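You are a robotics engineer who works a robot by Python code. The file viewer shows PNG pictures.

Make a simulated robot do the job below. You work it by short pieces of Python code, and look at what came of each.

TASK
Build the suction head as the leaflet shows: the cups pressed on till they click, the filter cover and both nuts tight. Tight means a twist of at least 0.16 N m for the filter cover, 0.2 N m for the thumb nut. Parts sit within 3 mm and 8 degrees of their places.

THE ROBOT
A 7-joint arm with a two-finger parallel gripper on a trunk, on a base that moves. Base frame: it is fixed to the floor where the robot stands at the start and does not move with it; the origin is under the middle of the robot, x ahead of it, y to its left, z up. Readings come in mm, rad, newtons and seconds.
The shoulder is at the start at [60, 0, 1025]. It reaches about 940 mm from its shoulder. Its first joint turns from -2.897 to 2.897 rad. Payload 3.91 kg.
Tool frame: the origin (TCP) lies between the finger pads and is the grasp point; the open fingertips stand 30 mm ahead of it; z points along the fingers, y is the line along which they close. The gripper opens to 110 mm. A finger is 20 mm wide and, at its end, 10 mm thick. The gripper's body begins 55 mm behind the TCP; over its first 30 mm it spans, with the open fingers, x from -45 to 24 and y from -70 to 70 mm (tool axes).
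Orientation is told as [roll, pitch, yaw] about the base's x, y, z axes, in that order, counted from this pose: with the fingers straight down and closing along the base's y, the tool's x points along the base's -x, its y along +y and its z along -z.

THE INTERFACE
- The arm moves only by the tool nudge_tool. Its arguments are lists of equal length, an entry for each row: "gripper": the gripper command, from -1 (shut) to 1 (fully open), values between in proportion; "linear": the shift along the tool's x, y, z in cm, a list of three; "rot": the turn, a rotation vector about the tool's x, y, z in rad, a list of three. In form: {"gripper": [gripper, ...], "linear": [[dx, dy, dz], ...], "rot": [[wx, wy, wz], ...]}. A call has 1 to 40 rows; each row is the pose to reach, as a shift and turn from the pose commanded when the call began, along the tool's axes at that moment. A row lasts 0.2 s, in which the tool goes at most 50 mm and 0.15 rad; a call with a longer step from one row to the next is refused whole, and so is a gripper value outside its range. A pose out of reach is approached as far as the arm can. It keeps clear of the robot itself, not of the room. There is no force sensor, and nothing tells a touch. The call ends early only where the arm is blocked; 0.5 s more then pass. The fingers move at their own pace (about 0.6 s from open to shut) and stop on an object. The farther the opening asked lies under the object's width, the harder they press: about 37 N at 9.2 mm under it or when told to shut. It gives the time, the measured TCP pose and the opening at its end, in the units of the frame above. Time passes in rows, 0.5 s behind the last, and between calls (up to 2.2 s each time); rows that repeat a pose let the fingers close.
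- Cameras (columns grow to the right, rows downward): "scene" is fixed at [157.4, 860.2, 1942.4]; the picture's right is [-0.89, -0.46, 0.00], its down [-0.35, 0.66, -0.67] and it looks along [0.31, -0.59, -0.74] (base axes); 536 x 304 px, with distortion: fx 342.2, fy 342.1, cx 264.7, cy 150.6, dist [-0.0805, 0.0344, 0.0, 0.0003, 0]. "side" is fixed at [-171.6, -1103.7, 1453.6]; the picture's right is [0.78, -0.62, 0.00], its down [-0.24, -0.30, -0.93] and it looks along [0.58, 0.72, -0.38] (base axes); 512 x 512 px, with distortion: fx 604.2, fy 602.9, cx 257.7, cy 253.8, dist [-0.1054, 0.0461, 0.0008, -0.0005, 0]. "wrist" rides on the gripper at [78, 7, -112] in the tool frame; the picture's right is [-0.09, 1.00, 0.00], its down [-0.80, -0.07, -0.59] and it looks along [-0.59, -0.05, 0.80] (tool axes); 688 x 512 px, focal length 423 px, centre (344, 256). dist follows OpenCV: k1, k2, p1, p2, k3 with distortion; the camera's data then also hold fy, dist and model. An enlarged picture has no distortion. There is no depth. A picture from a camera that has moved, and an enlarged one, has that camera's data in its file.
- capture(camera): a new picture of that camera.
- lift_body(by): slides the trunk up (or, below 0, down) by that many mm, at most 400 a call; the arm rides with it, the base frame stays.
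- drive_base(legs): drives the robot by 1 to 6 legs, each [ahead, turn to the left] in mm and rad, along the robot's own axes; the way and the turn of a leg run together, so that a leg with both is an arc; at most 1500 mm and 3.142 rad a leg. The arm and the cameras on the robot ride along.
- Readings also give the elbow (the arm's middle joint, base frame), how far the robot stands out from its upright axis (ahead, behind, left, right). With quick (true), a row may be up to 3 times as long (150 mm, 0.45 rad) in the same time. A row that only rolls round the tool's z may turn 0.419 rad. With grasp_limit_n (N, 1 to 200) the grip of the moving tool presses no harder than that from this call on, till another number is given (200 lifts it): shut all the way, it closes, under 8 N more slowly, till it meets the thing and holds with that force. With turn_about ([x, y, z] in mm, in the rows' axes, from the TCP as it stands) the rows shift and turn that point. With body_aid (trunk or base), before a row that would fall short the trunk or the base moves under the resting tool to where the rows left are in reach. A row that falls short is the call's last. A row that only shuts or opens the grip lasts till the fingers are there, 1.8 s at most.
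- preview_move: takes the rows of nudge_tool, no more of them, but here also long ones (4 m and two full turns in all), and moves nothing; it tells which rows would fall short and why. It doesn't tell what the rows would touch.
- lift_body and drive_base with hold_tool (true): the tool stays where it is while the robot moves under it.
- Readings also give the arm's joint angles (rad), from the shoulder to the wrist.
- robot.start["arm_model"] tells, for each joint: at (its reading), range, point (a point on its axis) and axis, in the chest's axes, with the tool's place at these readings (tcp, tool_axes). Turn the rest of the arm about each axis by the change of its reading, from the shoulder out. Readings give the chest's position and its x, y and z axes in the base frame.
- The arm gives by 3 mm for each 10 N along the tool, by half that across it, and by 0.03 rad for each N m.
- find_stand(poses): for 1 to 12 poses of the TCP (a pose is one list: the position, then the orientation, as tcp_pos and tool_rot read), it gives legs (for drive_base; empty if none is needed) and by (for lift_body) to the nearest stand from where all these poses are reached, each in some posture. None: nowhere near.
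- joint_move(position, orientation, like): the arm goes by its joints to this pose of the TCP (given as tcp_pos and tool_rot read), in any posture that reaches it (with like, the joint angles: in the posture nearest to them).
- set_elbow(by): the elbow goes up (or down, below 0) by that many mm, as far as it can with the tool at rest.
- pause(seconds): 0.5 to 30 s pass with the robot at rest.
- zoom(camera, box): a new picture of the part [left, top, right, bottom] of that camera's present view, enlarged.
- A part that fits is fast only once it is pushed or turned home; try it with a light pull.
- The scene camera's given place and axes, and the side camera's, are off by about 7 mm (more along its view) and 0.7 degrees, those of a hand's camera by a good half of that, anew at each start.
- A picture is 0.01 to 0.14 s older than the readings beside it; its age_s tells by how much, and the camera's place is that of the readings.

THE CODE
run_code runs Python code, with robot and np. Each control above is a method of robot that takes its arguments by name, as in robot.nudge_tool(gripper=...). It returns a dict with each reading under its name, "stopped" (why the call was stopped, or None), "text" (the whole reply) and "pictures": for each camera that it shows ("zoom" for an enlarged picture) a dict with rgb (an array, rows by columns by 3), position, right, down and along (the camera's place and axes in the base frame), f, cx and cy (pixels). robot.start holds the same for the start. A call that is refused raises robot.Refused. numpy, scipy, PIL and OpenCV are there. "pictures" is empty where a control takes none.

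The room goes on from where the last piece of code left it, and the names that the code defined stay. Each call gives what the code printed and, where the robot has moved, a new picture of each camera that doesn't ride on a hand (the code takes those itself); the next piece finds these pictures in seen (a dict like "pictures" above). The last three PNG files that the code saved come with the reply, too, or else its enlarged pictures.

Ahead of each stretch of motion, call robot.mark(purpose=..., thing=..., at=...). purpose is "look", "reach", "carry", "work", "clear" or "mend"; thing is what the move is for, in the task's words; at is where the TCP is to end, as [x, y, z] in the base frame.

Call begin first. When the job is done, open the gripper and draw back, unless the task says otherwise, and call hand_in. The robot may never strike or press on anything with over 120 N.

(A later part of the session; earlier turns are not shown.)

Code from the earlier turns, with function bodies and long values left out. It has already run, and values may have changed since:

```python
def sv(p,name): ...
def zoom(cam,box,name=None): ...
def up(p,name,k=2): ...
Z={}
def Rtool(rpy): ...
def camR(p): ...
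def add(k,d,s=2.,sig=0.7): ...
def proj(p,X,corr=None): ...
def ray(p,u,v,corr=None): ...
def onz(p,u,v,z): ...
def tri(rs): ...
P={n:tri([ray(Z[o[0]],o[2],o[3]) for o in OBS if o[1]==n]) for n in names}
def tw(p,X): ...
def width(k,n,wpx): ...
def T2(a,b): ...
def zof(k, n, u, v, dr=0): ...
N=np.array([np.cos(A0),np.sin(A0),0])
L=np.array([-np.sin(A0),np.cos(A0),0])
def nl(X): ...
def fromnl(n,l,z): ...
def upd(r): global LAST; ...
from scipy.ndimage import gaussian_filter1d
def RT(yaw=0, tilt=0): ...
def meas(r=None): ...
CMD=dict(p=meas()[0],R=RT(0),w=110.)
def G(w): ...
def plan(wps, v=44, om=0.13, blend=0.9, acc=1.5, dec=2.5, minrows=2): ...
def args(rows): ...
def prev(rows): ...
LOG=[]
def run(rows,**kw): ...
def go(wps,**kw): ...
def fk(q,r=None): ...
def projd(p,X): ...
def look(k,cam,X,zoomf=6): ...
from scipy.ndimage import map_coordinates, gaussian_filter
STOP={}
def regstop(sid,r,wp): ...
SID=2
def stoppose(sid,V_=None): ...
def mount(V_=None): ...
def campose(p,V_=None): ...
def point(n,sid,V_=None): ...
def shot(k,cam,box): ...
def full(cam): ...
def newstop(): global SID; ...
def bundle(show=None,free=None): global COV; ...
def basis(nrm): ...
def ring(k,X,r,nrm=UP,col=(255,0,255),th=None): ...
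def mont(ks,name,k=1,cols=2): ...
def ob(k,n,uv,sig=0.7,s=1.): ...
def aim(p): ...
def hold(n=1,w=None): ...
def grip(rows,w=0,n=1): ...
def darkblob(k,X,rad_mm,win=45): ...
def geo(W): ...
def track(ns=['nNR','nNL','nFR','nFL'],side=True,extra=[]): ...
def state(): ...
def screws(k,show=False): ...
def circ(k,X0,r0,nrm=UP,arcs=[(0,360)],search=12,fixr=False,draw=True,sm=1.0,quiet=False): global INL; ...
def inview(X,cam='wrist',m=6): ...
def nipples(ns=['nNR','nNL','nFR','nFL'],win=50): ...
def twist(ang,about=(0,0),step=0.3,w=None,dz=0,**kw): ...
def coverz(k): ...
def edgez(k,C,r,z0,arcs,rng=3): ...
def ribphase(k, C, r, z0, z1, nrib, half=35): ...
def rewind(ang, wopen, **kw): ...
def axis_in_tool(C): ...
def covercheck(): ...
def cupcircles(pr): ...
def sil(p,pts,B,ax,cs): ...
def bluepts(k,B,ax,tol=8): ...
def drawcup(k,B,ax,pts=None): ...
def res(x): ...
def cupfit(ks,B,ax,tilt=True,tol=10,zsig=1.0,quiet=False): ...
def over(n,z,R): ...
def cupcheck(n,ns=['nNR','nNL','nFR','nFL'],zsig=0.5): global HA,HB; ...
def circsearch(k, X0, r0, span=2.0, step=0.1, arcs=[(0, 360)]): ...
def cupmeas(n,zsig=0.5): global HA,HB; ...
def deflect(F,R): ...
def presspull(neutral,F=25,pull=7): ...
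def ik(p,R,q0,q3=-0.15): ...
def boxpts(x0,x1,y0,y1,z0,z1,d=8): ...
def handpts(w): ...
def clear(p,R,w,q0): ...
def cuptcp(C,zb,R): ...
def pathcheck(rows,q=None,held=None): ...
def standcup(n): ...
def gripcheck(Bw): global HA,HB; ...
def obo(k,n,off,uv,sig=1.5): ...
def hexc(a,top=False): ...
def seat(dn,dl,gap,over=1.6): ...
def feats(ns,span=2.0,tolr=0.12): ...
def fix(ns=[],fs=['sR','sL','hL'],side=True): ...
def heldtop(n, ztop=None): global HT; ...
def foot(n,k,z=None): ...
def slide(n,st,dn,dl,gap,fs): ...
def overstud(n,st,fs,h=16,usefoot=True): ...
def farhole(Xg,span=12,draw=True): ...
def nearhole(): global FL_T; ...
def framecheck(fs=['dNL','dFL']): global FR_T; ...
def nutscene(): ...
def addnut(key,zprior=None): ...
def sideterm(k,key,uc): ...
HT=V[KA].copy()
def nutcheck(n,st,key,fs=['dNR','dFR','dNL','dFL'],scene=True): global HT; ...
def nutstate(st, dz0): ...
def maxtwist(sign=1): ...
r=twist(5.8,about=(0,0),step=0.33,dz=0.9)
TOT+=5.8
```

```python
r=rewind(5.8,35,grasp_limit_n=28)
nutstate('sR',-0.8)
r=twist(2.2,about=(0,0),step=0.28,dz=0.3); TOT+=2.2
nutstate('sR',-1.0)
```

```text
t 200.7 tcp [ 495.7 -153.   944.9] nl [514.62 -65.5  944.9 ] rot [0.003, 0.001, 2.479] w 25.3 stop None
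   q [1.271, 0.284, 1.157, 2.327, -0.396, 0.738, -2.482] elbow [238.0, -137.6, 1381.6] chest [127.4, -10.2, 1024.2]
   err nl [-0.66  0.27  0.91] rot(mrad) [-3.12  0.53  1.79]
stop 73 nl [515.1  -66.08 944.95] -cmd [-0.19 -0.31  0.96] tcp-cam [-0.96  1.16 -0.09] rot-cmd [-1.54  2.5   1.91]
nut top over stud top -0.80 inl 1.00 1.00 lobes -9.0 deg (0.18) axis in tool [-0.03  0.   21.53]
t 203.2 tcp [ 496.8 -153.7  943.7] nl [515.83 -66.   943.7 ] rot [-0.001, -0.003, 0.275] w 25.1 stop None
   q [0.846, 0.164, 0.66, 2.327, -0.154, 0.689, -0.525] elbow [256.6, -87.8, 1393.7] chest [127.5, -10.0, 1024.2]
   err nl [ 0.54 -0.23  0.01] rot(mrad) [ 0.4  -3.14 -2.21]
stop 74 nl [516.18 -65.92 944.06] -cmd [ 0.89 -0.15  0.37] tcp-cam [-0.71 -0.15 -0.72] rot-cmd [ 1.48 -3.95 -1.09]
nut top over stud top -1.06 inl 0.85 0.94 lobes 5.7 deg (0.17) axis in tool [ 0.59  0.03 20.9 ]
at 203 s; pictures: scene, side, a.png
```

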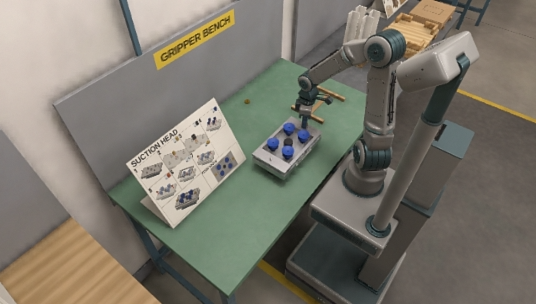

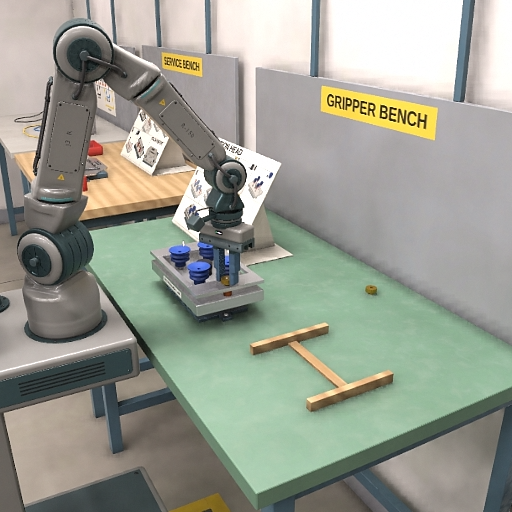

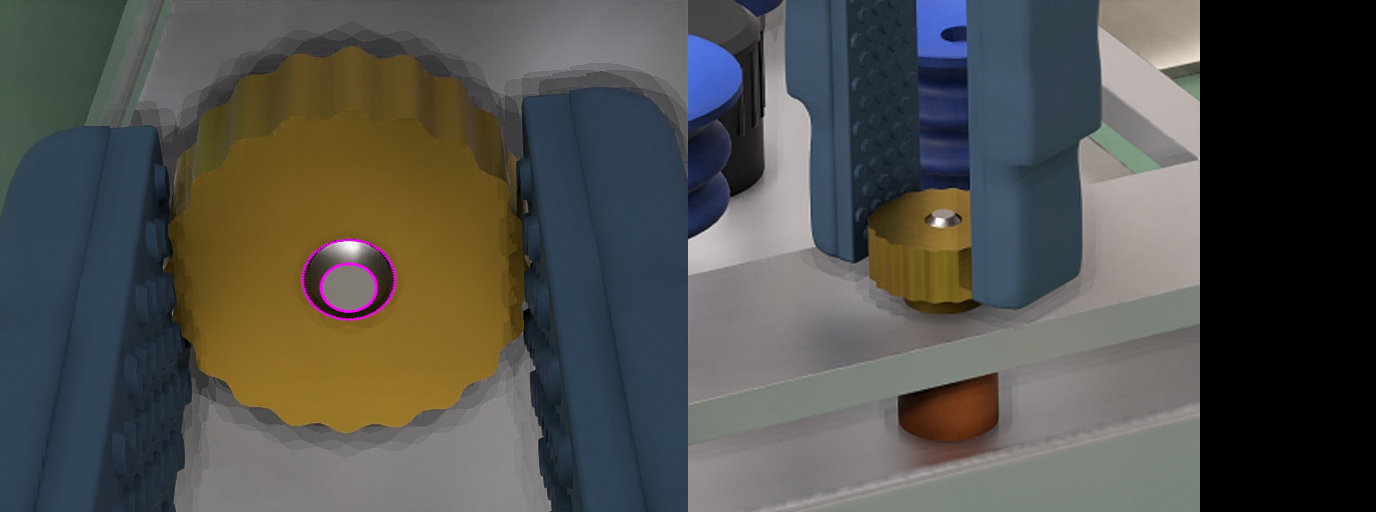

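```python
r=twist(0.47,about=(0,0),step=0.16); TOT+=0.47
nutstate('sR',-1.05)
```

```text
t 204.5 tcp [ 496.1 -154.   943.7] nl [515.19 -66.41 943.7 ] rot [-0.001, 0.002, -0.183] w 25.2 stop None
   q [0.77, 0.155, 0.578, 2.327, -0.134, 0.691, -0.086] elbow [255.9, -83.2, 1393.7] chest [127.3, -10.2, 1024.2]
   err nl [-0.1  -0.64  0.01] rot(mrad) [-0.97  2.01  9.79]
stop 75 nl [515.24 -66.36 943.99] -cmd [-0.05 -0.59  0.3 ] tcp-cam [-0.09 -0.11 -0.58] rot-cmd [-1.31  1.26  9.07]
nut top over stud top -1.13 inl 0.78 1.00 lobes -2.6 deg (0.17) axis in tool [-0.58  0.03 20.9 ]
at 204 s; pictures: scene, side, a.png
```

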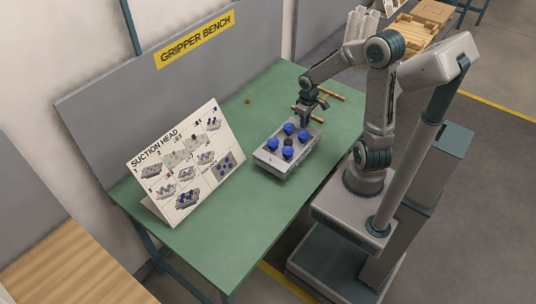

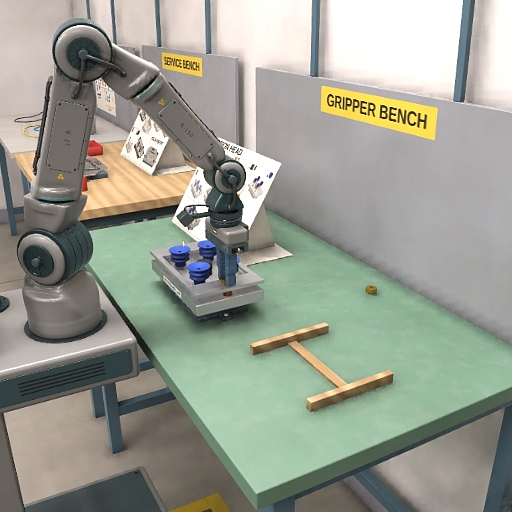

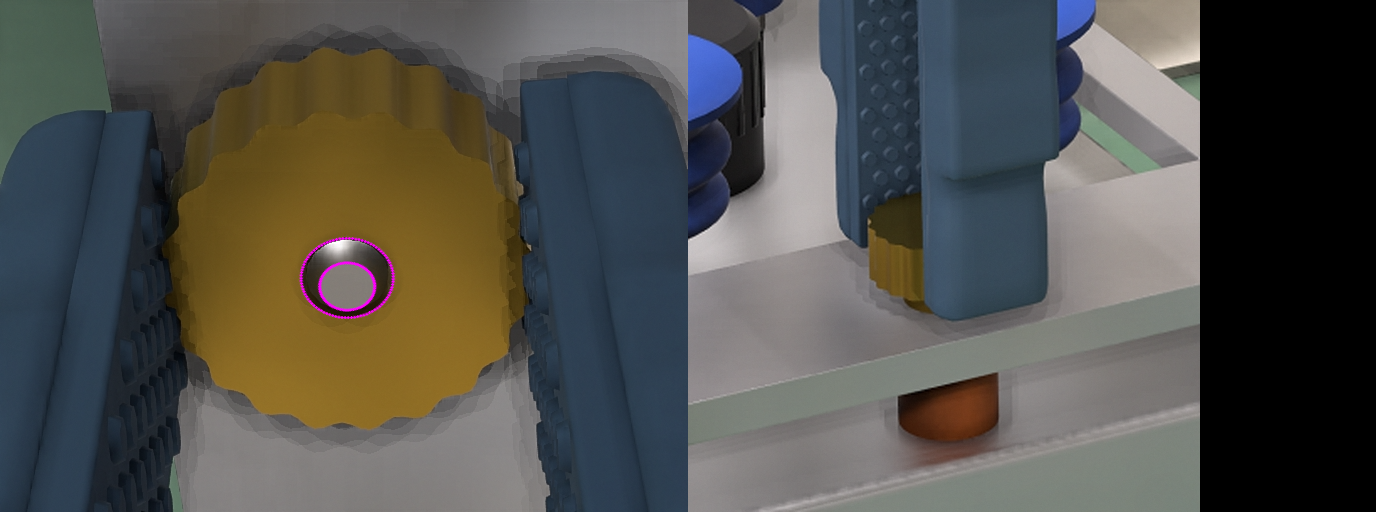

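```python
print(LOG[-1][1]['text'])
for i,(c,r) in enumerate(LOG):
    if 20<r['time']<75:
        print(i,round(r['time'],1),np.round(nl(np.array(r['tcp_pos'])),1),r['tool_rot'],r['gripper_width'],c['w'], [s for s in r['text'].split('\n') if 'limit' in s or ' N' in s][:2])
```

```text
time: 204.5
tcp_pos: [496.1, -154.0, 943.7]
tool_rot: [-0.001, 0.002, -0.183]
gripper_width: 25.2
joint angles: [0.77, 0.155, 0.578, 2.327, -0.134, 0.691, -0.086]
elbow: [255.9, -83.2, 1393.7]
joints allow a turn about the tool's z of: [3.142, -4.014]
trunk travel left (down, up): [-470.0, 140.0]
robot x, y, heading: [127.6, -12.4, -0.172]
stands out: [439.0, 257.0, 258.0, 258.0]
chest position: [127.3, -10.2, 1024.2]
chest axes: [[0.9848, -0.1737, 0.0], [0.1737, 0.9848, 0.0], [0.0, 0.0, 1.0]]
7 20.4 [ 762.1 -392.5  860.7] [0.002, 0.0, 1.329] 36.1 0 []
8 24.1 [517.9  54.1 957.1] [0.001, -0.003, 2.726] 36.0 0 []
9 25.8 [515.6  55.7 931. ] [0.001, -0.003, 2.726] 36.0 0 []
10 26.6 [515.6  55.9 928.8] [0.003, 0.001, 2.726] 36.0 0 []
11 29.5 [515.9  55.2 927.2] [0.003, -0.007, -0.271] 36.1 0 []
12 32.0 [515.7  54.9 925.8] [0.004, 0.004, -2.917] 36.0 0 []
13 32.8 [515.8  54.8 925.8] [0.003, 0.003, -3.126] 36.0 0 []
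14 40.3 [516.3  55.6 922.8] [0.0, 0.0, -0.229] 35.9 0 []
15 42.8 [515.4  56.3 923.2] [-0.003, -0.004, -3.128] 35.9 0 []
16 50.4 [516.3  55.7 925.2] [-0.002, 0.002, -0.227] 35.4 0 []
17 52.9 [515.   54.9 922.7] [-0.004, -0.002, -3.123] 35.4 0 []
18 59.6 [513.9  56.2 924. ] [-0.001, -0.001, -0.316] 36.0 0 []
19 60.4 [516.4  56.2 924.5] [0.004, 0.001, -0.441] 36.3 0 []
20 60.9 [515.4  54.3 923.6] [0.003, -0.001, -0.455] 50.1 50 []
21 64.6 [ 883.1 -242.1  906.9] [-0.002, -0.259, -0.523] 70.3 70 []
22 66.8 [ 879.3 -241.4  861.1] [-0.002, -0.259, -0.523] 47.7 0 []
23 70.3 [546.9  -1.1 952. ] [-0.002, -0.261, -0.377] 47.7 0 []
24 72.0 [547.8  -0.  932.8] [-0.004, -0.26, -0.373] 47.7 0 []
25 73.6 [548.   -0.1 932.7] [-0.001, -0.262, -0.373] 47.2 0 []
26 74.2 [548.3   0.8 935.4] [-0.001, -0.264, -0.373] 62.0 62 []
at 204 s; pictures: none, as the robot has not moved
```

```python
y0=LOG[-1][1]['tool_rot'][2]
robot.mark(purpose="clear",thing="thumb nut",at=[float(x) for x in CMD['p']])
r=run([(CMD['p'],CMD['R'],40)])
print('spring-back mrad',1000*(r['tool_rot'][2]-y0),'Nm',(y0-r['tool_rot'][2])/0.03)
nutstate('sR',-1.1)
```

```text
t 205.0 tcp [ 496.1 -154.1  943.6] nl [515.21 -66.51 943.6 ] rot [0.001, 0.004, -0.189] w 40.1 stop None
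   q [0.77, 0.155, 0.578, 2.327, -0.134, 0.691, -0.077] elbow [255.9, -83.2, 1393.7] chest [127.4, -10.2, 1024.2]
   err nl [-0.08 -0.74 -0.09] rot(mrad, base) [1.74 3.74 3.79]
spring-back mrad -6.000000000000005 Nm 0.20000000000000018
stop 76 nl [515.15 -66.98 943.74] -cmd [-0.14 -1.21  0.06] tcp-cam [ 0.11  0.94 -0.29] rot-cmd [-0.82  2.22  2.19]
nut top over stud top -1.12 inl 0.79 0.99 lobes -3.0 deg (0.17) axis in tool [-0.47  0.1  20.65]
at 205 s; pictures: scene, side, a.png
```

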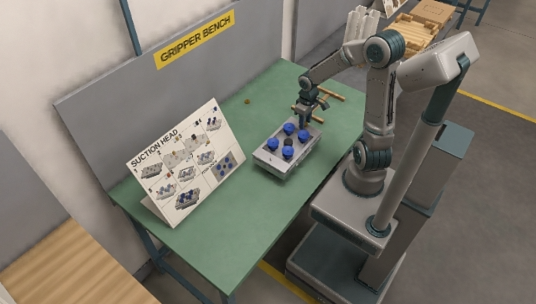

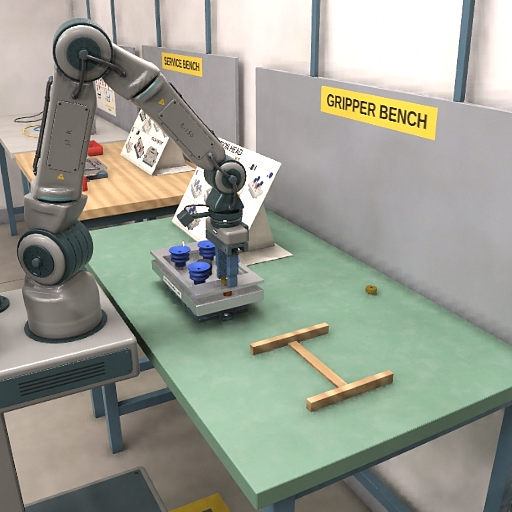

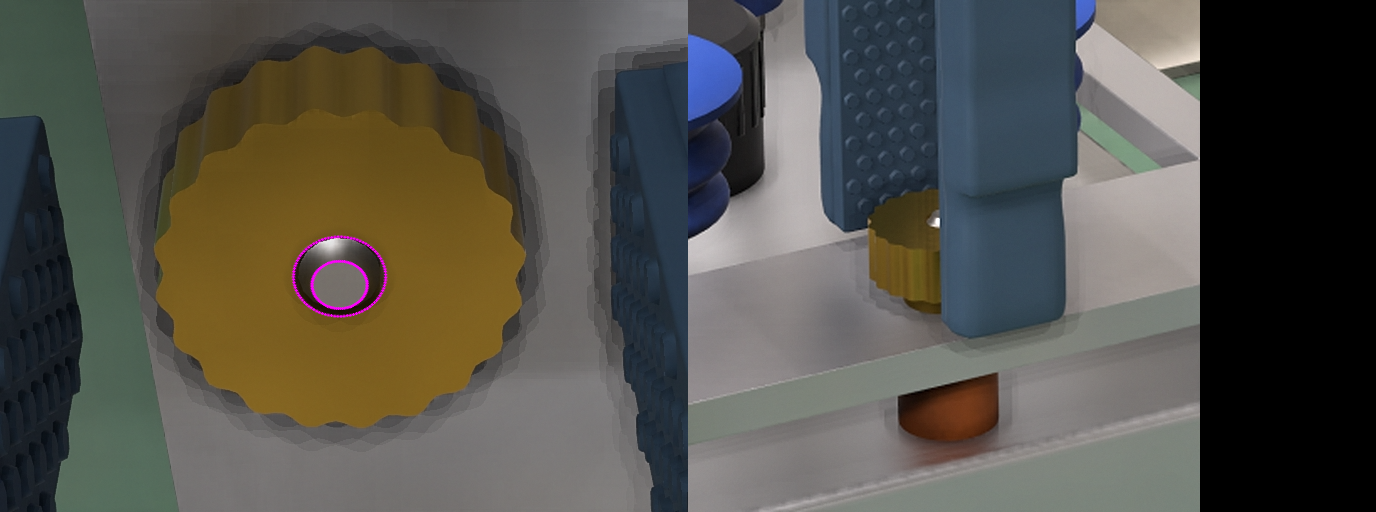

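```python
robot.mark(purpose="work",thing="thumb nut",at=[float(x) for x in CMD['p']])
r=run([(CMD['p'],CMD['R'],0)],grasp_limit_n=200)
nutstate('sR',-1.1)
r=twist(0.47,about=(0,0),step=0.16); TOT+=0.47
nutstate('sR',-1.1)
```

```text
t 205.6 tcp [ 496. -154.  944.] nl [515.09 -66.43 944.  ] rot [0.001, 0.004, -0.189] w 25.1 stop None
   q [0.77, 0.154, 0.578, 2.327, -0.133, 0.693, -0.079] elbow [254.6, -79.7, 1391.9] chest [127.5, -10.2, 1024.2]
   err nl [-0.2  -0.66  0.31] rot(mrad, base) [1.74 3.74 3.79]
stop 77 nl [515.06 -66.9  944.13] -cmd [-0.23 -1.13  0.44] tcp-cam [ 0.07  0.94 -0.25] rot-cmd [-0.77  2.45  1.99]
nut top over stud top -1.11 inl 0.78 1.00 lobes -3.1 deg (0.17) axis in tool [-0.52  0.03 21.03]
t 207.0 tcp [ 496.4 -154.   943.9] nl [515.49 -66.36 943.9 ] rot [-0.001, 0.004, -0.658] w 24.9 stop None
   q [0.698, 0.15, 0.501, 2.325, -0.112, 0.691, 0.37] elbow [256.8, -78.8, 1394.7] chest [127.4, -10.2, 1024.2]
   err nl [ 0.2  -0.59  0.21] rot(mrad) [0.99 4.   4.79]
stop 78 nl [515.74 -65.86 944.1 ] -cmd [ 0.45 -0.09  0.41] tcp-cam [-0.5 -1.  -0.4] rot-cmd [-0.54  2.69  4.4 ]
nut top over stud top -1.13 inl 0.81 1.00 lobes -8.1 deg (0.17) axis in tool [-0.19  0.01 21.01]
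at 207 s; pictures: scene, side, a.png
```

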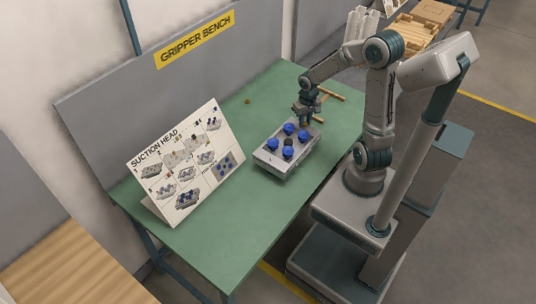

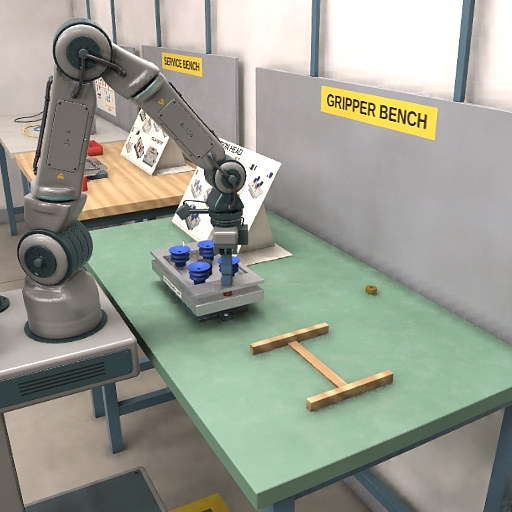

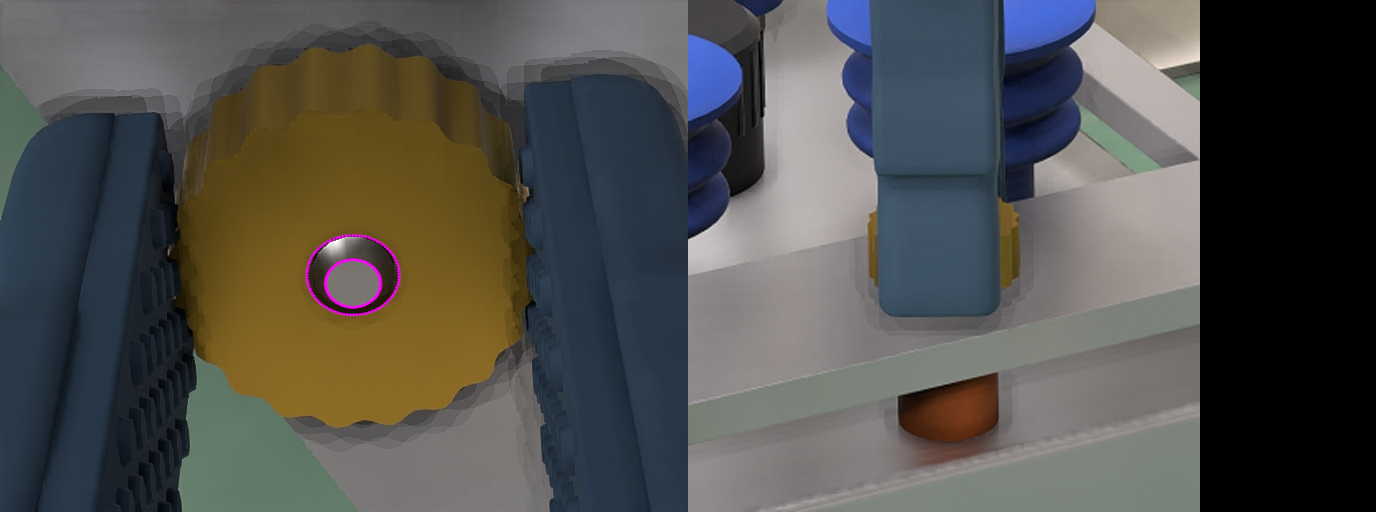

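```python
y0=LOG[-1][1]['tool_rot'][2]; q0=LOG[-1][1]['joint angles']
robot.mark(purpose="clear",thing="thumb nut",at=[float(x) for x in CMD['p']])
r=run([(CMD['p'],CMD['R'],44)])
print('spring-back mrad',1000*(r['tool_rot'][2]-y0),'Nm',(y0-r['tool_rot'][2])/0.03, np.array(r['joint angles'])-q0)
nutstate('sR',-1.1)
```

```text
t 207.5 tcp [ 496.5 -154.   943.8] nl [515.58 -66.34 943.8 ] rot [-0.001, 0.004, -0.658] w 43.8 stop None
   q [0.698, 0.15, 0.501, 2.325, -0.112, 0.691, 0.37] elbow [256.8, -78.8, 1394.7] chest [127.4, -10.2, 1024.2]
   err nl [ 0.3  -0.58  0.11] rot(mrad, base) [1.66 3.77 4.79]
spring-back mrad 0.0 Nm 0.0 [0. 0. 0. 0. 0. 0. 0.]
stop 79 nl [515.78 -65.81 944.01] -cmd [ 0.49 -0.04  0.32] tcp-cam [-0.4  -1.07 -0.41] rot-cmd [-0.61  2.63  4.4 ]
nut top over stud top -1.14 inl 0.80 1.00 lobes -8.2 deg (0.17) axis in tool [-0.12 -0.03 20.94]
at 208 s; pictures: scene, side, a.png
```

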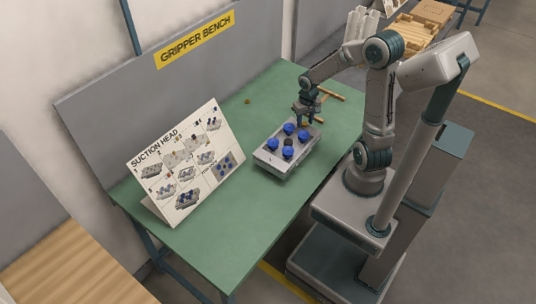

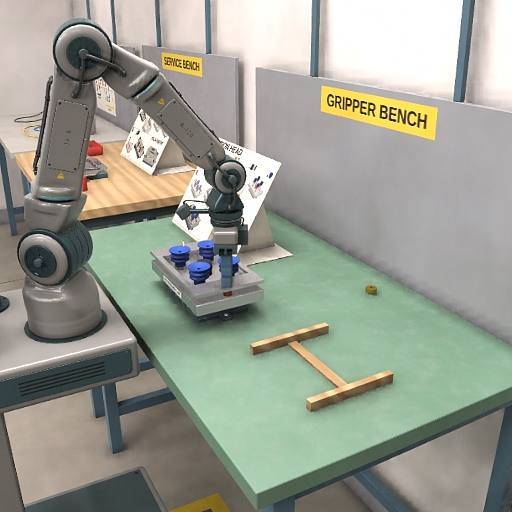

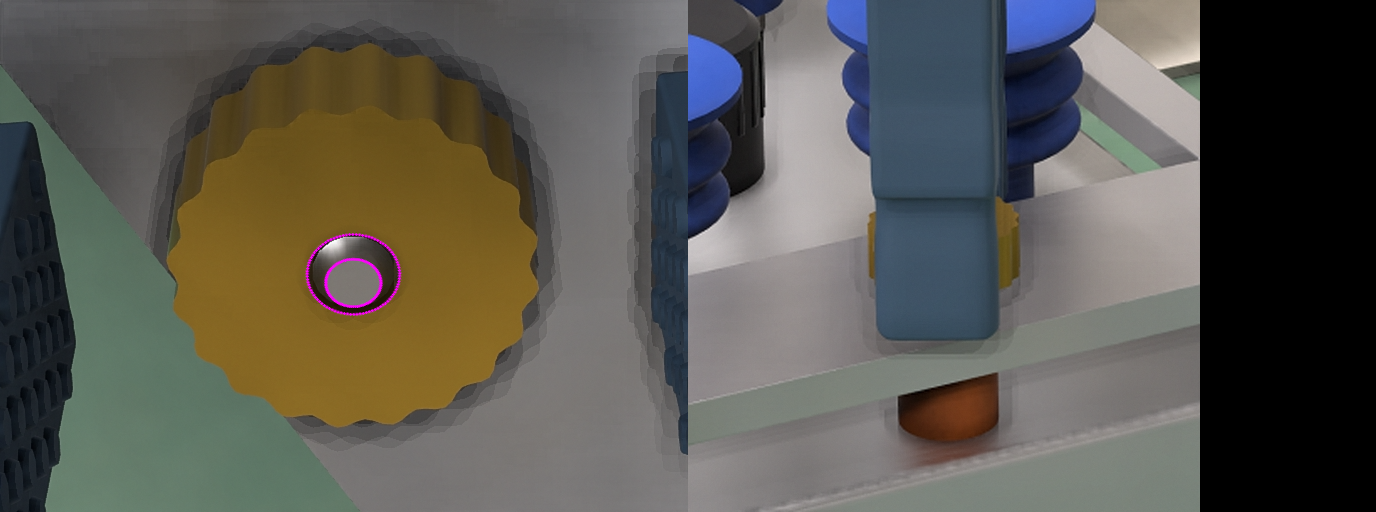

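```python
print([k for k in Z if k.endswith('_n')])
from PIL import Image
tiles=[];RECT={}
for sid in [74,75,76,78,79]:
    k='w%d_n'%sid; p=Z[k]; X0=P['sR']+[0,0,-1.1]
    Xh,r1,uvh=circ(k,circsearch(k,X0,3.33,2.2),3.33,search=4,quiet=True)
    g=np.linspace(-14,14,340); A,B=np.meshgrid(g,g)
    X=Xh+A[...,None]*(-L)+B[...,None]*(-N)
    uv=proj(p,X); im=p['rgb'].astype(float)[...,:2].mean(2)
    v=map_coordinates(im,[uv[...,1]-.5,uv[...,0]-.5],order=1); RECT[sid]=v
    hp=gaussian_filter(v,2.5)-gaussian_filter(v,14)
    tiles.append(np.r_[np.clip(v*1.6,0,255),np.clip(128+hp*60,0,255)])
Image.fromarray(np.concatenate(tiles,1).astype(np.uint8)).save('a.png')
```

```text
['s61_n', 'w66_n', 's66_n', 'w67_n', 's67_n', 'w68_n', 's68_n', 'w69_n', 's69_n', 'w70_n', 's70_n', 'w71_n', 's71_n', 'w72_n', 's72_n', 'w73_n', 's73_n', 'w74_n', 's74_n', 'w75_n', 's75_n', 'w76_n', 's76_n', 'w77_n', 's77_n', 'w78_n', 's78_n', 'w79_n', 's79_n']
at 208 s; pictures: a.png
```

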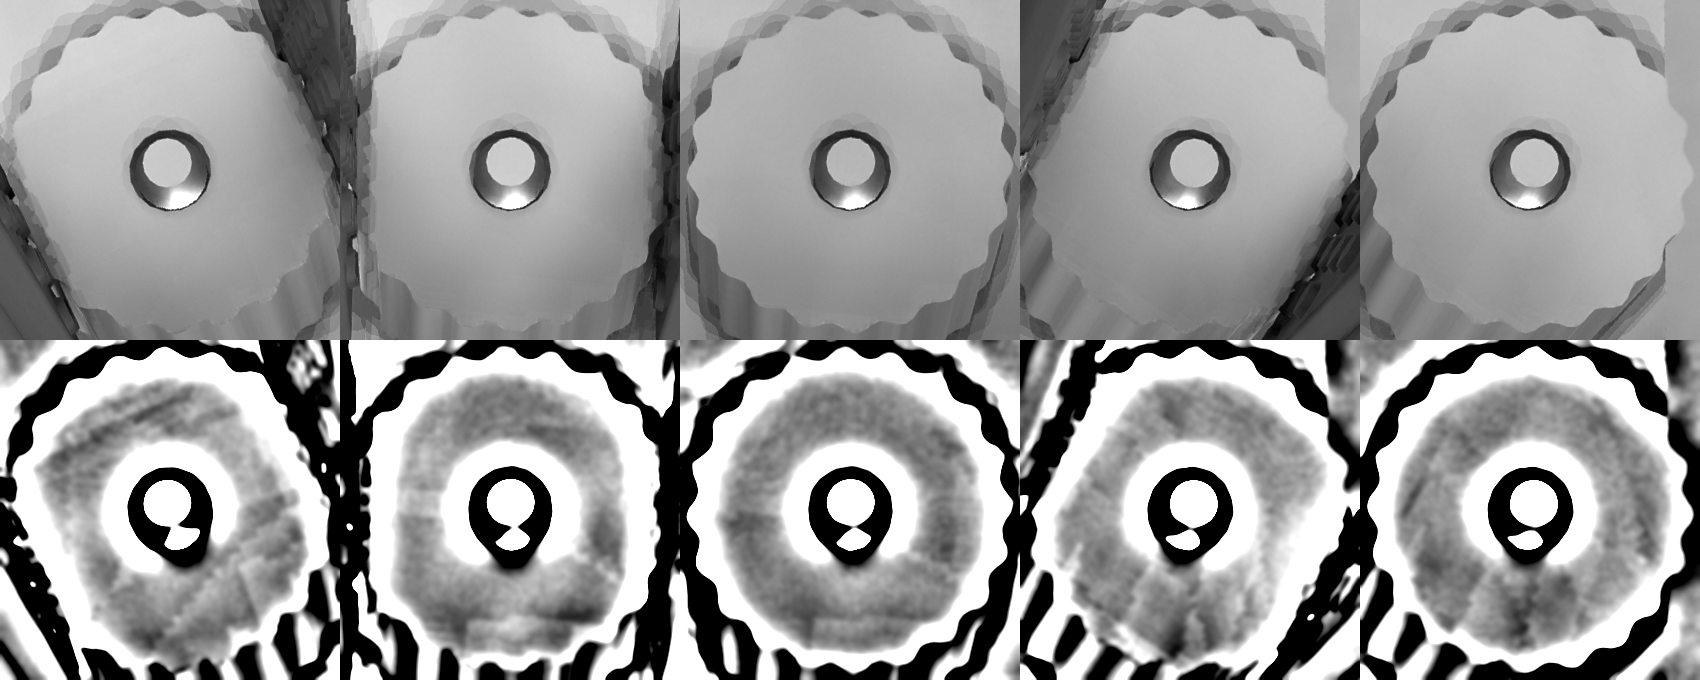

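```python
def holeprof(k,X0):
    p=Z[k]; Xh,r1,uvh=circ(k,circsearch(k,X0,3.33,2.2),3.33,search=4,quiet=True)
    a=np.radians(np.arange(0,360,1.)); rr=np.arange(2.9,3.9,0.005); T=np.cos(a)[:,None]*N+np.sin(a)[:,None]*L
    uv=proj(p,Xh+T[:,None]*rr[None,:,None]); im=gaussian_filter(p['rgb'].astype(float),(0.7,0.7,0)); y=im[...,0]-im[...,2]
    v=map_coordinates(y,[uv[...,1]-.5,uv[...,0]-.5],order=1); g=gaussian_filter1d(v,8,axis=1,order=1)
    i=g.argmax(1); rad=rr[i]
    return a,rad,Xh
import matplotlib; matplotlib.use('Agg')
try:
    import matplotlib.pyplot as plt; havep=True
except Exception as e: havep=False
print(havep)
```

```text
Traceback (most recent call last):
  File "code101", line 8, in <module>
    import matplotlib; matplotlib.use('Agg')
    ^^^^^^^^^^^^^^^^^
ModuleNotFoundError: No module named 'matplotlib'
at 208 s; pictures: none, as the robot has not moved
```

```python
DZ={66:2.9,67:2.0,68:1.06,69:1.06,70:0.15,71:0.15,72:-0.8,73:-0.8}
for sid in [68,69,70,71,72,73,74,75,76,77,78,79]:
    a,rad,Xh=holeprof('w%d_n'%sid,P['sR']+[0,0,DZ.get(sid,-1.1)])
    d=rad-gaussian_filter1d(rad,14,mode='wrap'); d=np.clip(d,-0.08,0.08)
    H={n:(d*np.exp(1j*n*a)).mean() for n in range(7,34)}
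    top=sorted(H,key=lambda n:-abs(H[n]))[:3]
    print(sid,[(n,round(abs(H[n])*1000,1),round(np.degrees(np.angle(H[n]))/n,1)) for n in top])
```

```text
68 [(16, np.float64(12.1), np.float64(10.7)), (32, np.float64(2.2), np.float64(0.1)), (18, np.float64(1.1), np.float64(5.2))]
69 [(16, np.float64(12.1), np.float64(10.8)), (32, np.float64(2.5), np.float64(-0.6)), (9, np.float64(1.6), np.float64(8.2))]
70 [(16, np.float64(11.9), np.float64(-3.7)), (32, np.float64(2.0), np.float64(-3.2)), (25, np.float64(1.5), np.float64(2.0))]
71 [(16, np.float64(11.9), np.float64(-4.0)), (32, np.float64(2.8), np.float64(-4.0)), (9, np.float64(1.4), np.float64(6.5))]
72 [(16, np.float64(12.0), np.float64(3.4)), (32, np.float64(2.0), np.float64(3.3)), (14, np.float64(1.7), np.float64(-4.0))]
73 [(16, np.float64(11.6), np.float64(3.4)), (32, np.float64(2.1), np.float64(3.5)), (13, np.float64(1.2), np.float64(8.8))]
74 [(16, np.float64(11.7), np.float64(-6.8)), (17, np.float64(1.7), np.float64(5.1)), (32, np.float64(1.7), np.float64(4.8))]
75 [(16, np.float64(11.4), np.float64(-2.4)), (32, np.float64(2.3), np.float64(-2.2)), (14, np.float64(2.0), np.float64(-3.9))]
76 [(16, np.float64(11.3), np.float64(-2.3)), (32, np.float64(2.3), np.float64(-2.3)), (10, np.float64(1.5), np.float64(-9.2))]
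77 [(16, np.float64(11.1), np.float64(-2.2)), (32, np.float64(2.2), np.float64(-2.7)), (11, np.float64(1.6), np.float64(-1.1))]
78 [(16, np.float64(11.3), np.float64(-6.2)), (32, np.float64(2.7), np.float64(4.9)), (10, np.float64(1.6), np.float64(-0.8))]
79 [(16, np.float64(11.3), np.float64(-5.8)), (32, np.float64(2.4), np.float64(5.4)), (7, np.float64(1.7), np.float64(13.2))]
at 208 s; pictures: none, as the robot has not moved
```

```python
print(nl(P['nut1']))
c=nl(CMD['p']); n1=nl(P['nut1'])
hov=fromnl(n1[0]-0.7,n1[1]+0.3,892)
wps=[(fromnl(c[0],c[1],975),None,44,30),(fromnl(c[0]+45,c[1]-6,1000),RT(-0.2),46),(fromnl(800,-102,965),RT(1.2),48),(fromnl(n1[0]-8,n1[1]+1,925),RT(1.45),48),(hov,RT(1.45),48,30)]
rows=plan(wps); prev(rows); pathcheck(rows)
for p,R,w in rows: print(np.round(nl(p),1),round(w,1))
```

```text
[ 873.85 -109.36  835.55]
20 rows; every row is in reach
{'hand_leaf': 209.22, 'wrist_leaf': 212.09, 'arm_leaf': 204.71, 'board': 31.43, 'q4': 0.82, 'q6': 0.71, 'err': 0.0}
[515.7 -65.8 952.8] 44.0
[521.2 -66.6 973.8] 44.1
[537.4 -68.7 987.1] 45.0
[556.8 -71.3 996. ] 45.8
[577.3 -73.9 997.2] 46.1
[598.4 -76.6 994.4] 46.3
[619.5 -79.2 991.4] 46.5
[640.7 -81.9 988.3] 46.7
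[661.8 -84.6 985.2] 46.8
[682.9 -87.2 982.1] 47.0
[704.1 -89.9 979. ] 47.2
[725.2 -92.6 975.9] 47.4
[746.3 -95.2 972.8] 47.6
[767.5 -97.9 969.7] 47.7
[ 789.2 -100.6  965.8] 47.9
[ 815.8 -103.5  954.8] 48.0
[ 846.3 -106.5  935.7] 48.0
[ 866.  -108.4  913.6] 48.0
[ 871.7 -108.9  897.5] 48.0
[ 873.1 -109.1  892. ] 48
at 208 s; pictures: scene, side
```

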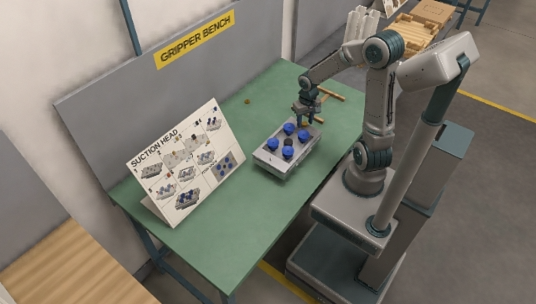

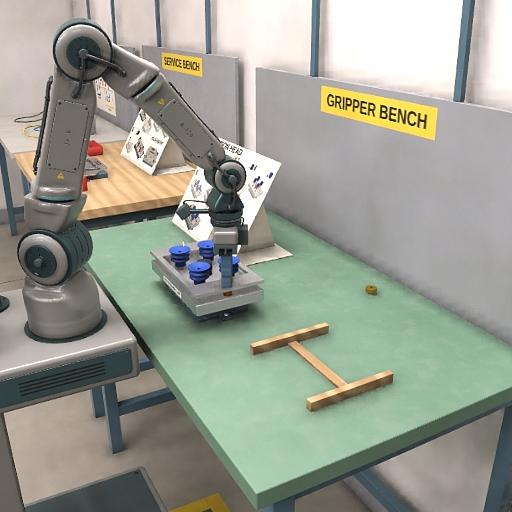

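```python
robot.mark(purpose="reach",thing="thumb nut",at=[float(x) for x in fromnl(n1[0],n1[1],854.5)])
r=run(rows)
newstop(); ks=feats(['nut1'],span=4)
kg='s%d_g'%SID; look(kg,'side',STOP[SID]['p']+[0,0,20],6); screws(kg)
bundle(['nut1']); sp,sR=state(); print(nl(P['nut1']), 'nut in tool',sR.T@(P['nut1']-sp))
mont(ks+[kg],'a.png')
```

```text
t 211.8 tcp [ 841.4 -258.9  891.3] nl [ 873.38 -110.38  891.3 ] rot [0.0, 0.002, 1.279] w 47.5 stop None
   q [0.421, 1.164, 0.71, 0.808, -0.665, 1.339, -1.368] elbow [498.5, -205.8, 1149.5] chest [127.4, -10.2, 1024.5]
   err nl [ 0.23 -1.32 -0.7 ] rot(mrad, base) [-1.91  0.58  1.79]
stop 80 nl [ 873.74 -110.24  891.78] -cmd [ 0.59 -1.17 -0.22] tcp-cam [-0.72 -0.3  -0.97] rot-cmd [-0.58 -0.09  1.51]
   nut1 ok [-0.11 -1.29  0.  ] 3.34
  screws [array([-0.11, -2.81]), array([-0.17, -3.11]), array([ 0.2 , -3.06])]
nut1 [ 874.02 -109.66  835.31] sd [0.29 0.29 0.39]
rms 0.4223140202298191
true [ 873.93 -109.82  892.75] -cmd [ 0.78 -0.75  0.75] rot [-0.4   0.22  1.61]
[ 874.02 -109.66  835.31] nut in tool [-0.19 -0.08 57.44]
at 212 s; pictures: scene, side, a.png
```

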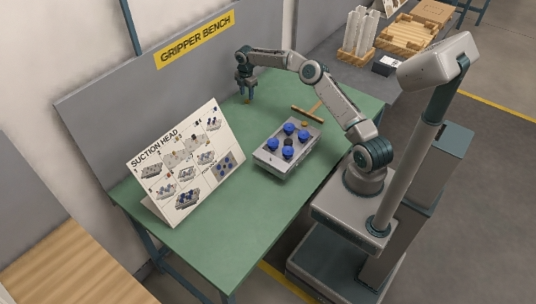

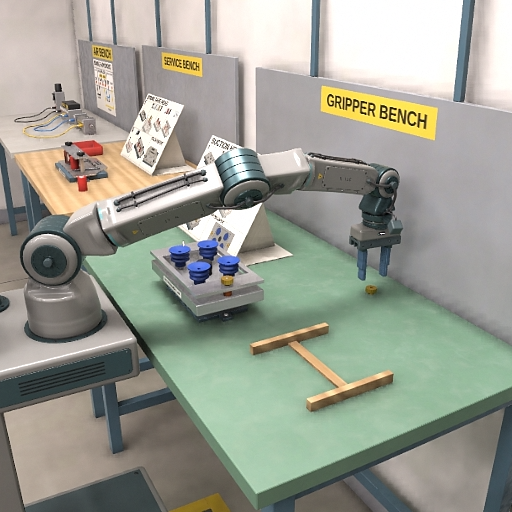

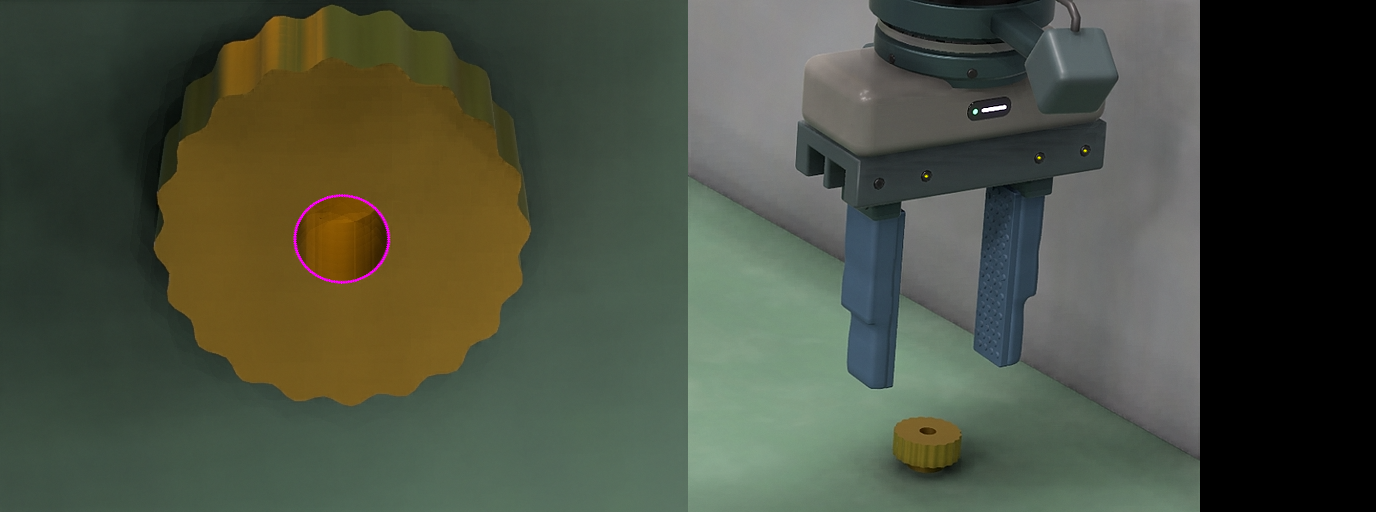

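```python
tgt=P['nut1']-fromnl(0.7,-0.6,0.5); tgt[2]=853.9
rows=plan([(tgt,None,40,22)],dec=2.0)
rows=grip(rows)
r=run(rows,grasp_limit_n=25)
newstop(); kg='s%d_g'%SID; look(kg,'side',STOP[SID]['p']+[0,0,20],6); screws(kg); bundle(); sp,sR=state()
k,X=heldtop('nut1',P['nut1'][2]); mont([k,kg],'a.png')
```

```text
t 214.1 tcp [ 842.6 -258.   853.1] nl [ 874.41 -109.29  853.1 ] rot [0.002, 0.002, 1.277] w 25.6 stop None
   q [0.421, 1.208, 0.689, 0.829, -0.674, 1.276, -1.36] elbow [500.2, -208.6, 1130.5] chest [127.5, -10.2, 1024.5]
   err nl [ 1.09 -0.23 -0.8 ] rot(mrad, base) [-1.34  2.49 -0.21]
stop 81 nl [ 874.5  -109.62  852.62] -cmd [ 1.18 -0.57 -1.28] tcp-cam [-0.17  0.66  0.97] rot-cmd [-1.44  0.56  0.13]
  screws [array([-0.11, -1.88]), array([ 0.13, -2.13]), array([ 0.23, -1.91])]
rms 0.4210427845815565
true [ 874.67 -109.4   853.24] -cmd [ 1.35 -0.35 -0.66] rot [-1.53  0.56  0.21]
held top in tool [-0.21  0.05 17.97] r 3.34 inl 1.00
at 214 s; pictures: scene, side, a.png
```

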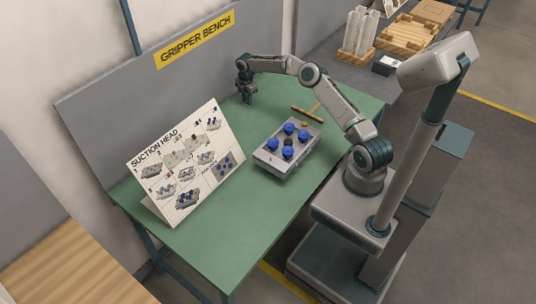

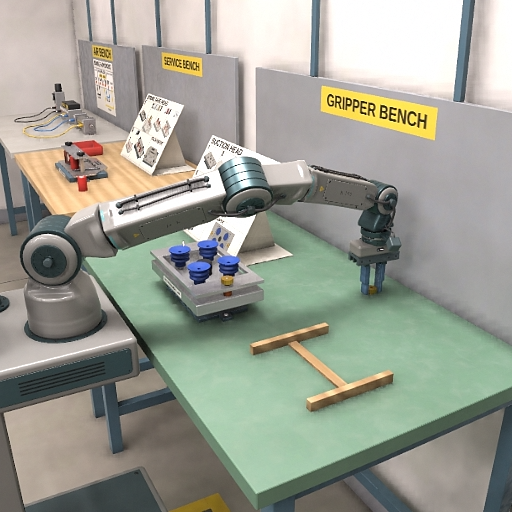

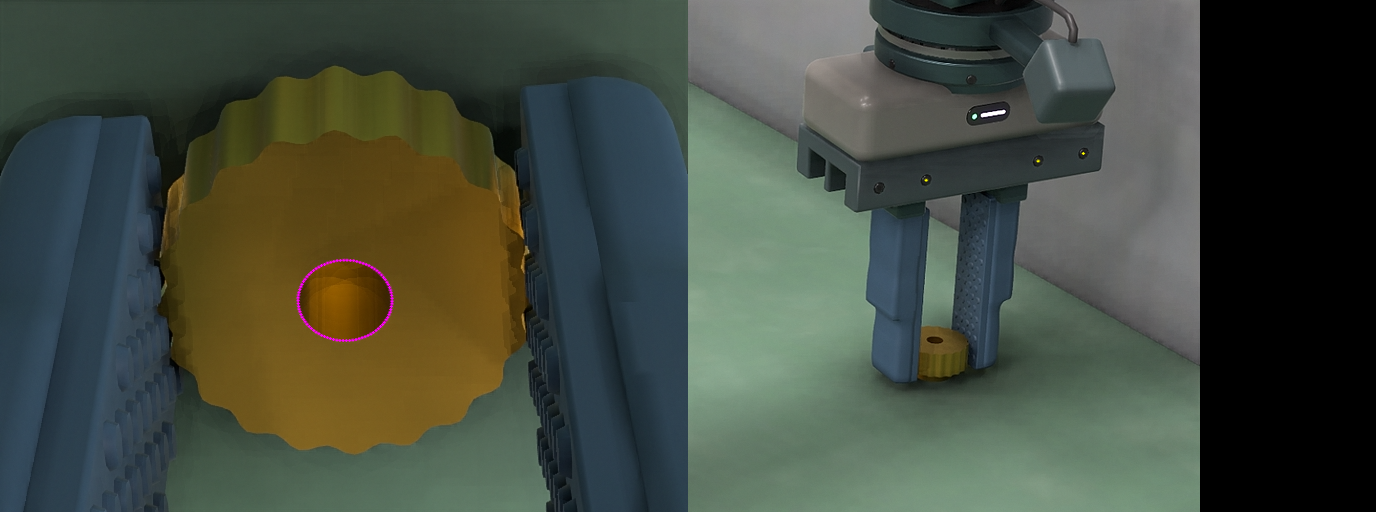

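```python
c=nl(CMD['p']); s=nl(P['sL']); print(s)
Rg=RT(3.25)
tg=P['sL']+np.array([0,0,6.0])-Rg@(HT+[0,0,15.3])-fromnl(0.6,-0.5,0.3); g=nl(tg); print(g)
wps=[(fromnl(c[0]-2,c[1]+2,885),None,0,30),(fromnl(800,-60,950),RT(1.85),0),(fromnl(640,70,1000),RT(2.7),0),(fromnl(g[0]+12,g[1]-10,995),Rg,0),(tg,Rg,0,25)]
rows=plan(wps); prev(rows); q=pathcheck(rows); print(q)
for p,R,w in rows: print(np.round(nl(p),1),round(w,1))
```

```text
[515.78 177.41 924.06]
[515.39 177.98 963.03]
19 rows; every row is in reach
{'hand_leaf': 87.01, 'wrist_leaf': 111.83, 'arm_leaf': 146.76, 'board': 32.38, 'q4': 0.85, 'q6': 0.77, 'err': 0.0}
[-0.61  0.16 -0.15  2.22  0.03  0.77 -2.82]
[ 872.2 -108.2  863.3] 0.0
[ 864.6 -102.7  887.1] 0.0
[845.3 -89.9 908.6] 0.0
[823.2 -75.3 928.8] 0.0
[800.7 -59.7 946.5] 0.0
[777.5 -41.7 956.9] 0.0
[754.  -22.6 964.4] 0.0
[730.6  -3.6 971.7] 0.0
[707.1  15.5 979. ] 0.0
[683.6  34.6 986.4] 0.0
[660.1  53.7 993.6] 0.0
[636.   73.7 998.5] 0.0
[610.8  95.4 998.7] 0.0
[585.3 117.6 997.6] 0.0
[559.8 139.8 996.4] 0.0
[536.2 160.3 992.9] 0.0
[522.4 172.1 979.6] 0.0
[517.  176.6 967.3] 0.0
[515.4 178.  963. ] 0
at 214 s; pictures: scene, side
```

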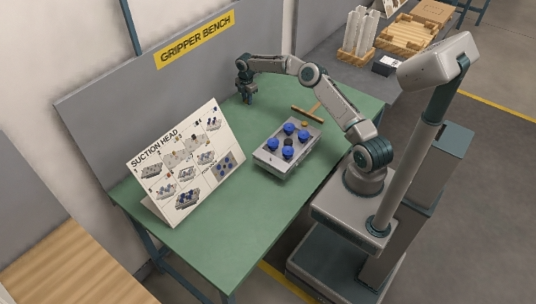

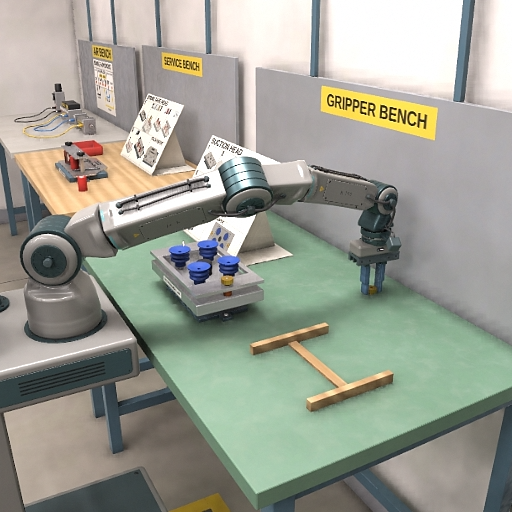

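```python
robot.mark(purpose="carry",thing="thumb nut",at=[float(x) for x in (tg-np.array([0,0,18]))])
r=run(rows)
d=overstud('nut1','sL',['dNR','dFR','dNL','dFL'],h=15.3,usefoot=False)
```

```text
t 218.2 tcp [537.8  86.6 962.4] nl [514.9  177.77 962.4 ] rot [-0.005, -0.001, 3.076] w 25.6 stop None
   q [0.693, 0.576, 1.436, 2.215, -0.705, 0.97, -2.084] elbow [352.4, -157.3, 1341.2] chest [127.4, -10.1, 1024.3]
   err nl [-0.48 -0.21 -0.63] rot(mrad, base) [ 5.05  0.67 -1.21]
stop 82 nl [515.6  178.7  962.94] -cmd [ 0.21  0.72 -0.1 ] tcp-cam [-1.39 -1.86 -1.07] rot-cmd [ 5.81  3.83 -1.56]
   dNL ok [0.46 1.54 0.  ] 3.97
   dFL ok [0.48 1.58 0.  ] 3.98
rms 0.42151488898524336
true [515.22 177.26 963.02] -cmd [-0.17 -0.72 -0.01] rot [ 5.64  3.66 -1.72]
held top in tool [-0.23  0.06 17.97] r 3.34 inl 1.00
bottom - stud top [-0.92 -0.09  5.7 ]
at 218 s; pictures: scene, side, a.png
```

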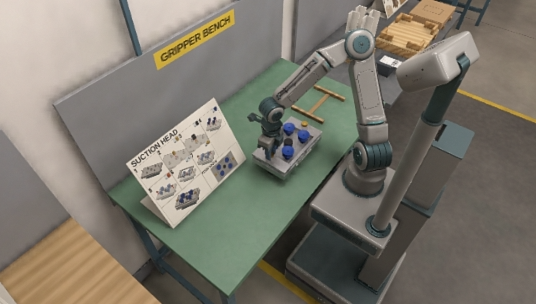

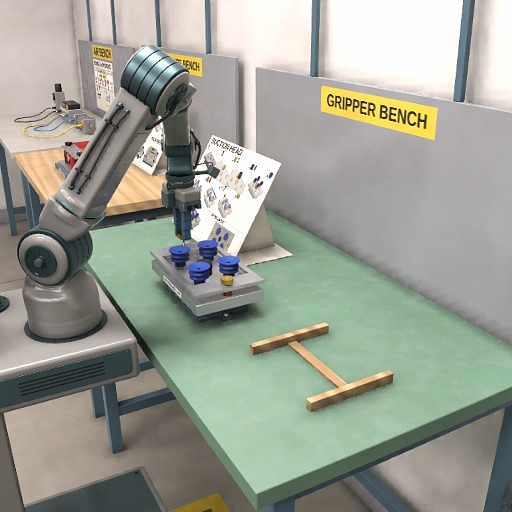

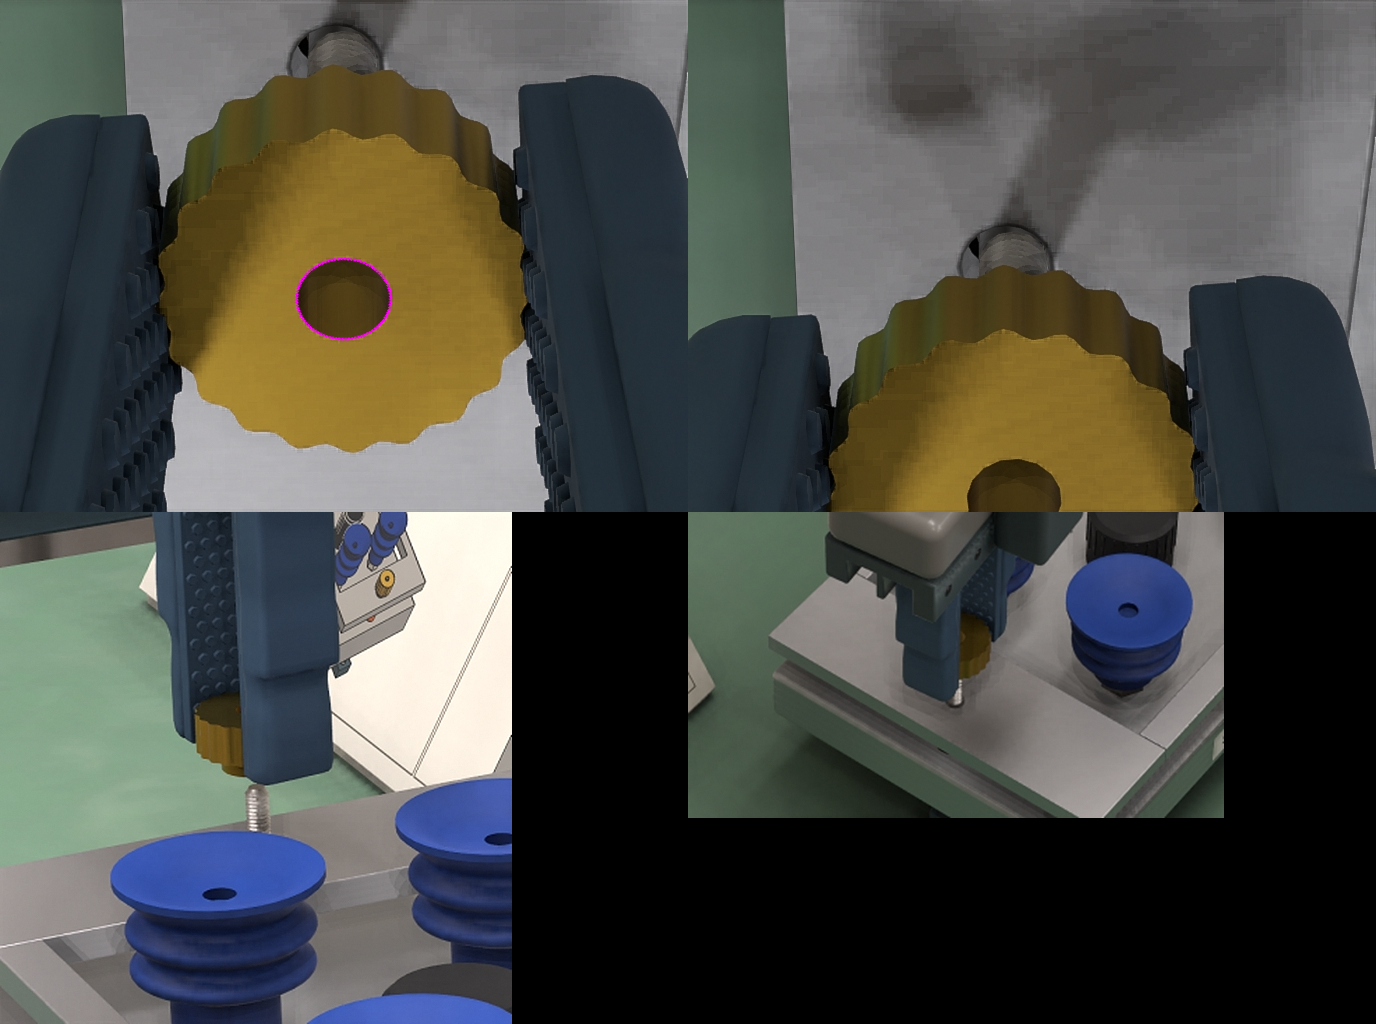

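```python
sp,sR=stoppose(SID)
from PIL import ImageDraw
def ovl(k,cam,X,zoom,circles,scale=1):
    look(k,cam,X,zoom); p=Z[k]; im=Image.fromarray(p['rgb']).resize((p['rgb'].shape[1]*scale,p['rgb'].shape[0]*scale),Image.BICUBIC); dr=ImageDraw.Draw(im)
    a=np.radians(np.arange(0,360,4))
    for C,r_,col in circles:
        uv=proj(p,C+r_*(np.cos(a)[:,None]*N+np.sin(a)[:,None]*L))*scale
        for u,v in uv: dr.rectangle([u-.5,v-.5,u+.5,v+.5],fill=col)
    return im
Xt=sp+sR@HT; cs=[(Xt,13.0,'red'),(sp+sR@(HT+[0,0,10]),13.0,'red'),(sp+sR@(HT+[0,0,15.3]),7.2,'red'),(P['sL'],2.0,'lime'),(P['sL']-[0,0,1],3.0,'lime'),(P['sL']-[0,0,15.75],3.0,'lime')]
a_=ovl('t1','side',P['sL']+[0,0,6],24,cs,1); b_=ovl('t2','wrist',P['sL']-[0,0,12],12,cs,1); c_=ovl('t3','scene',P['sL']+[0,0,4],16,cs,2)
W=Image.new('RGB',(1200,512+608)); W.paste(a_,(0,0)); W.paste(b_,(512,0)); W.paste(c_,(0,512)); W.save('a.png')
```

```text
at 218 s; pictures: a.png
```

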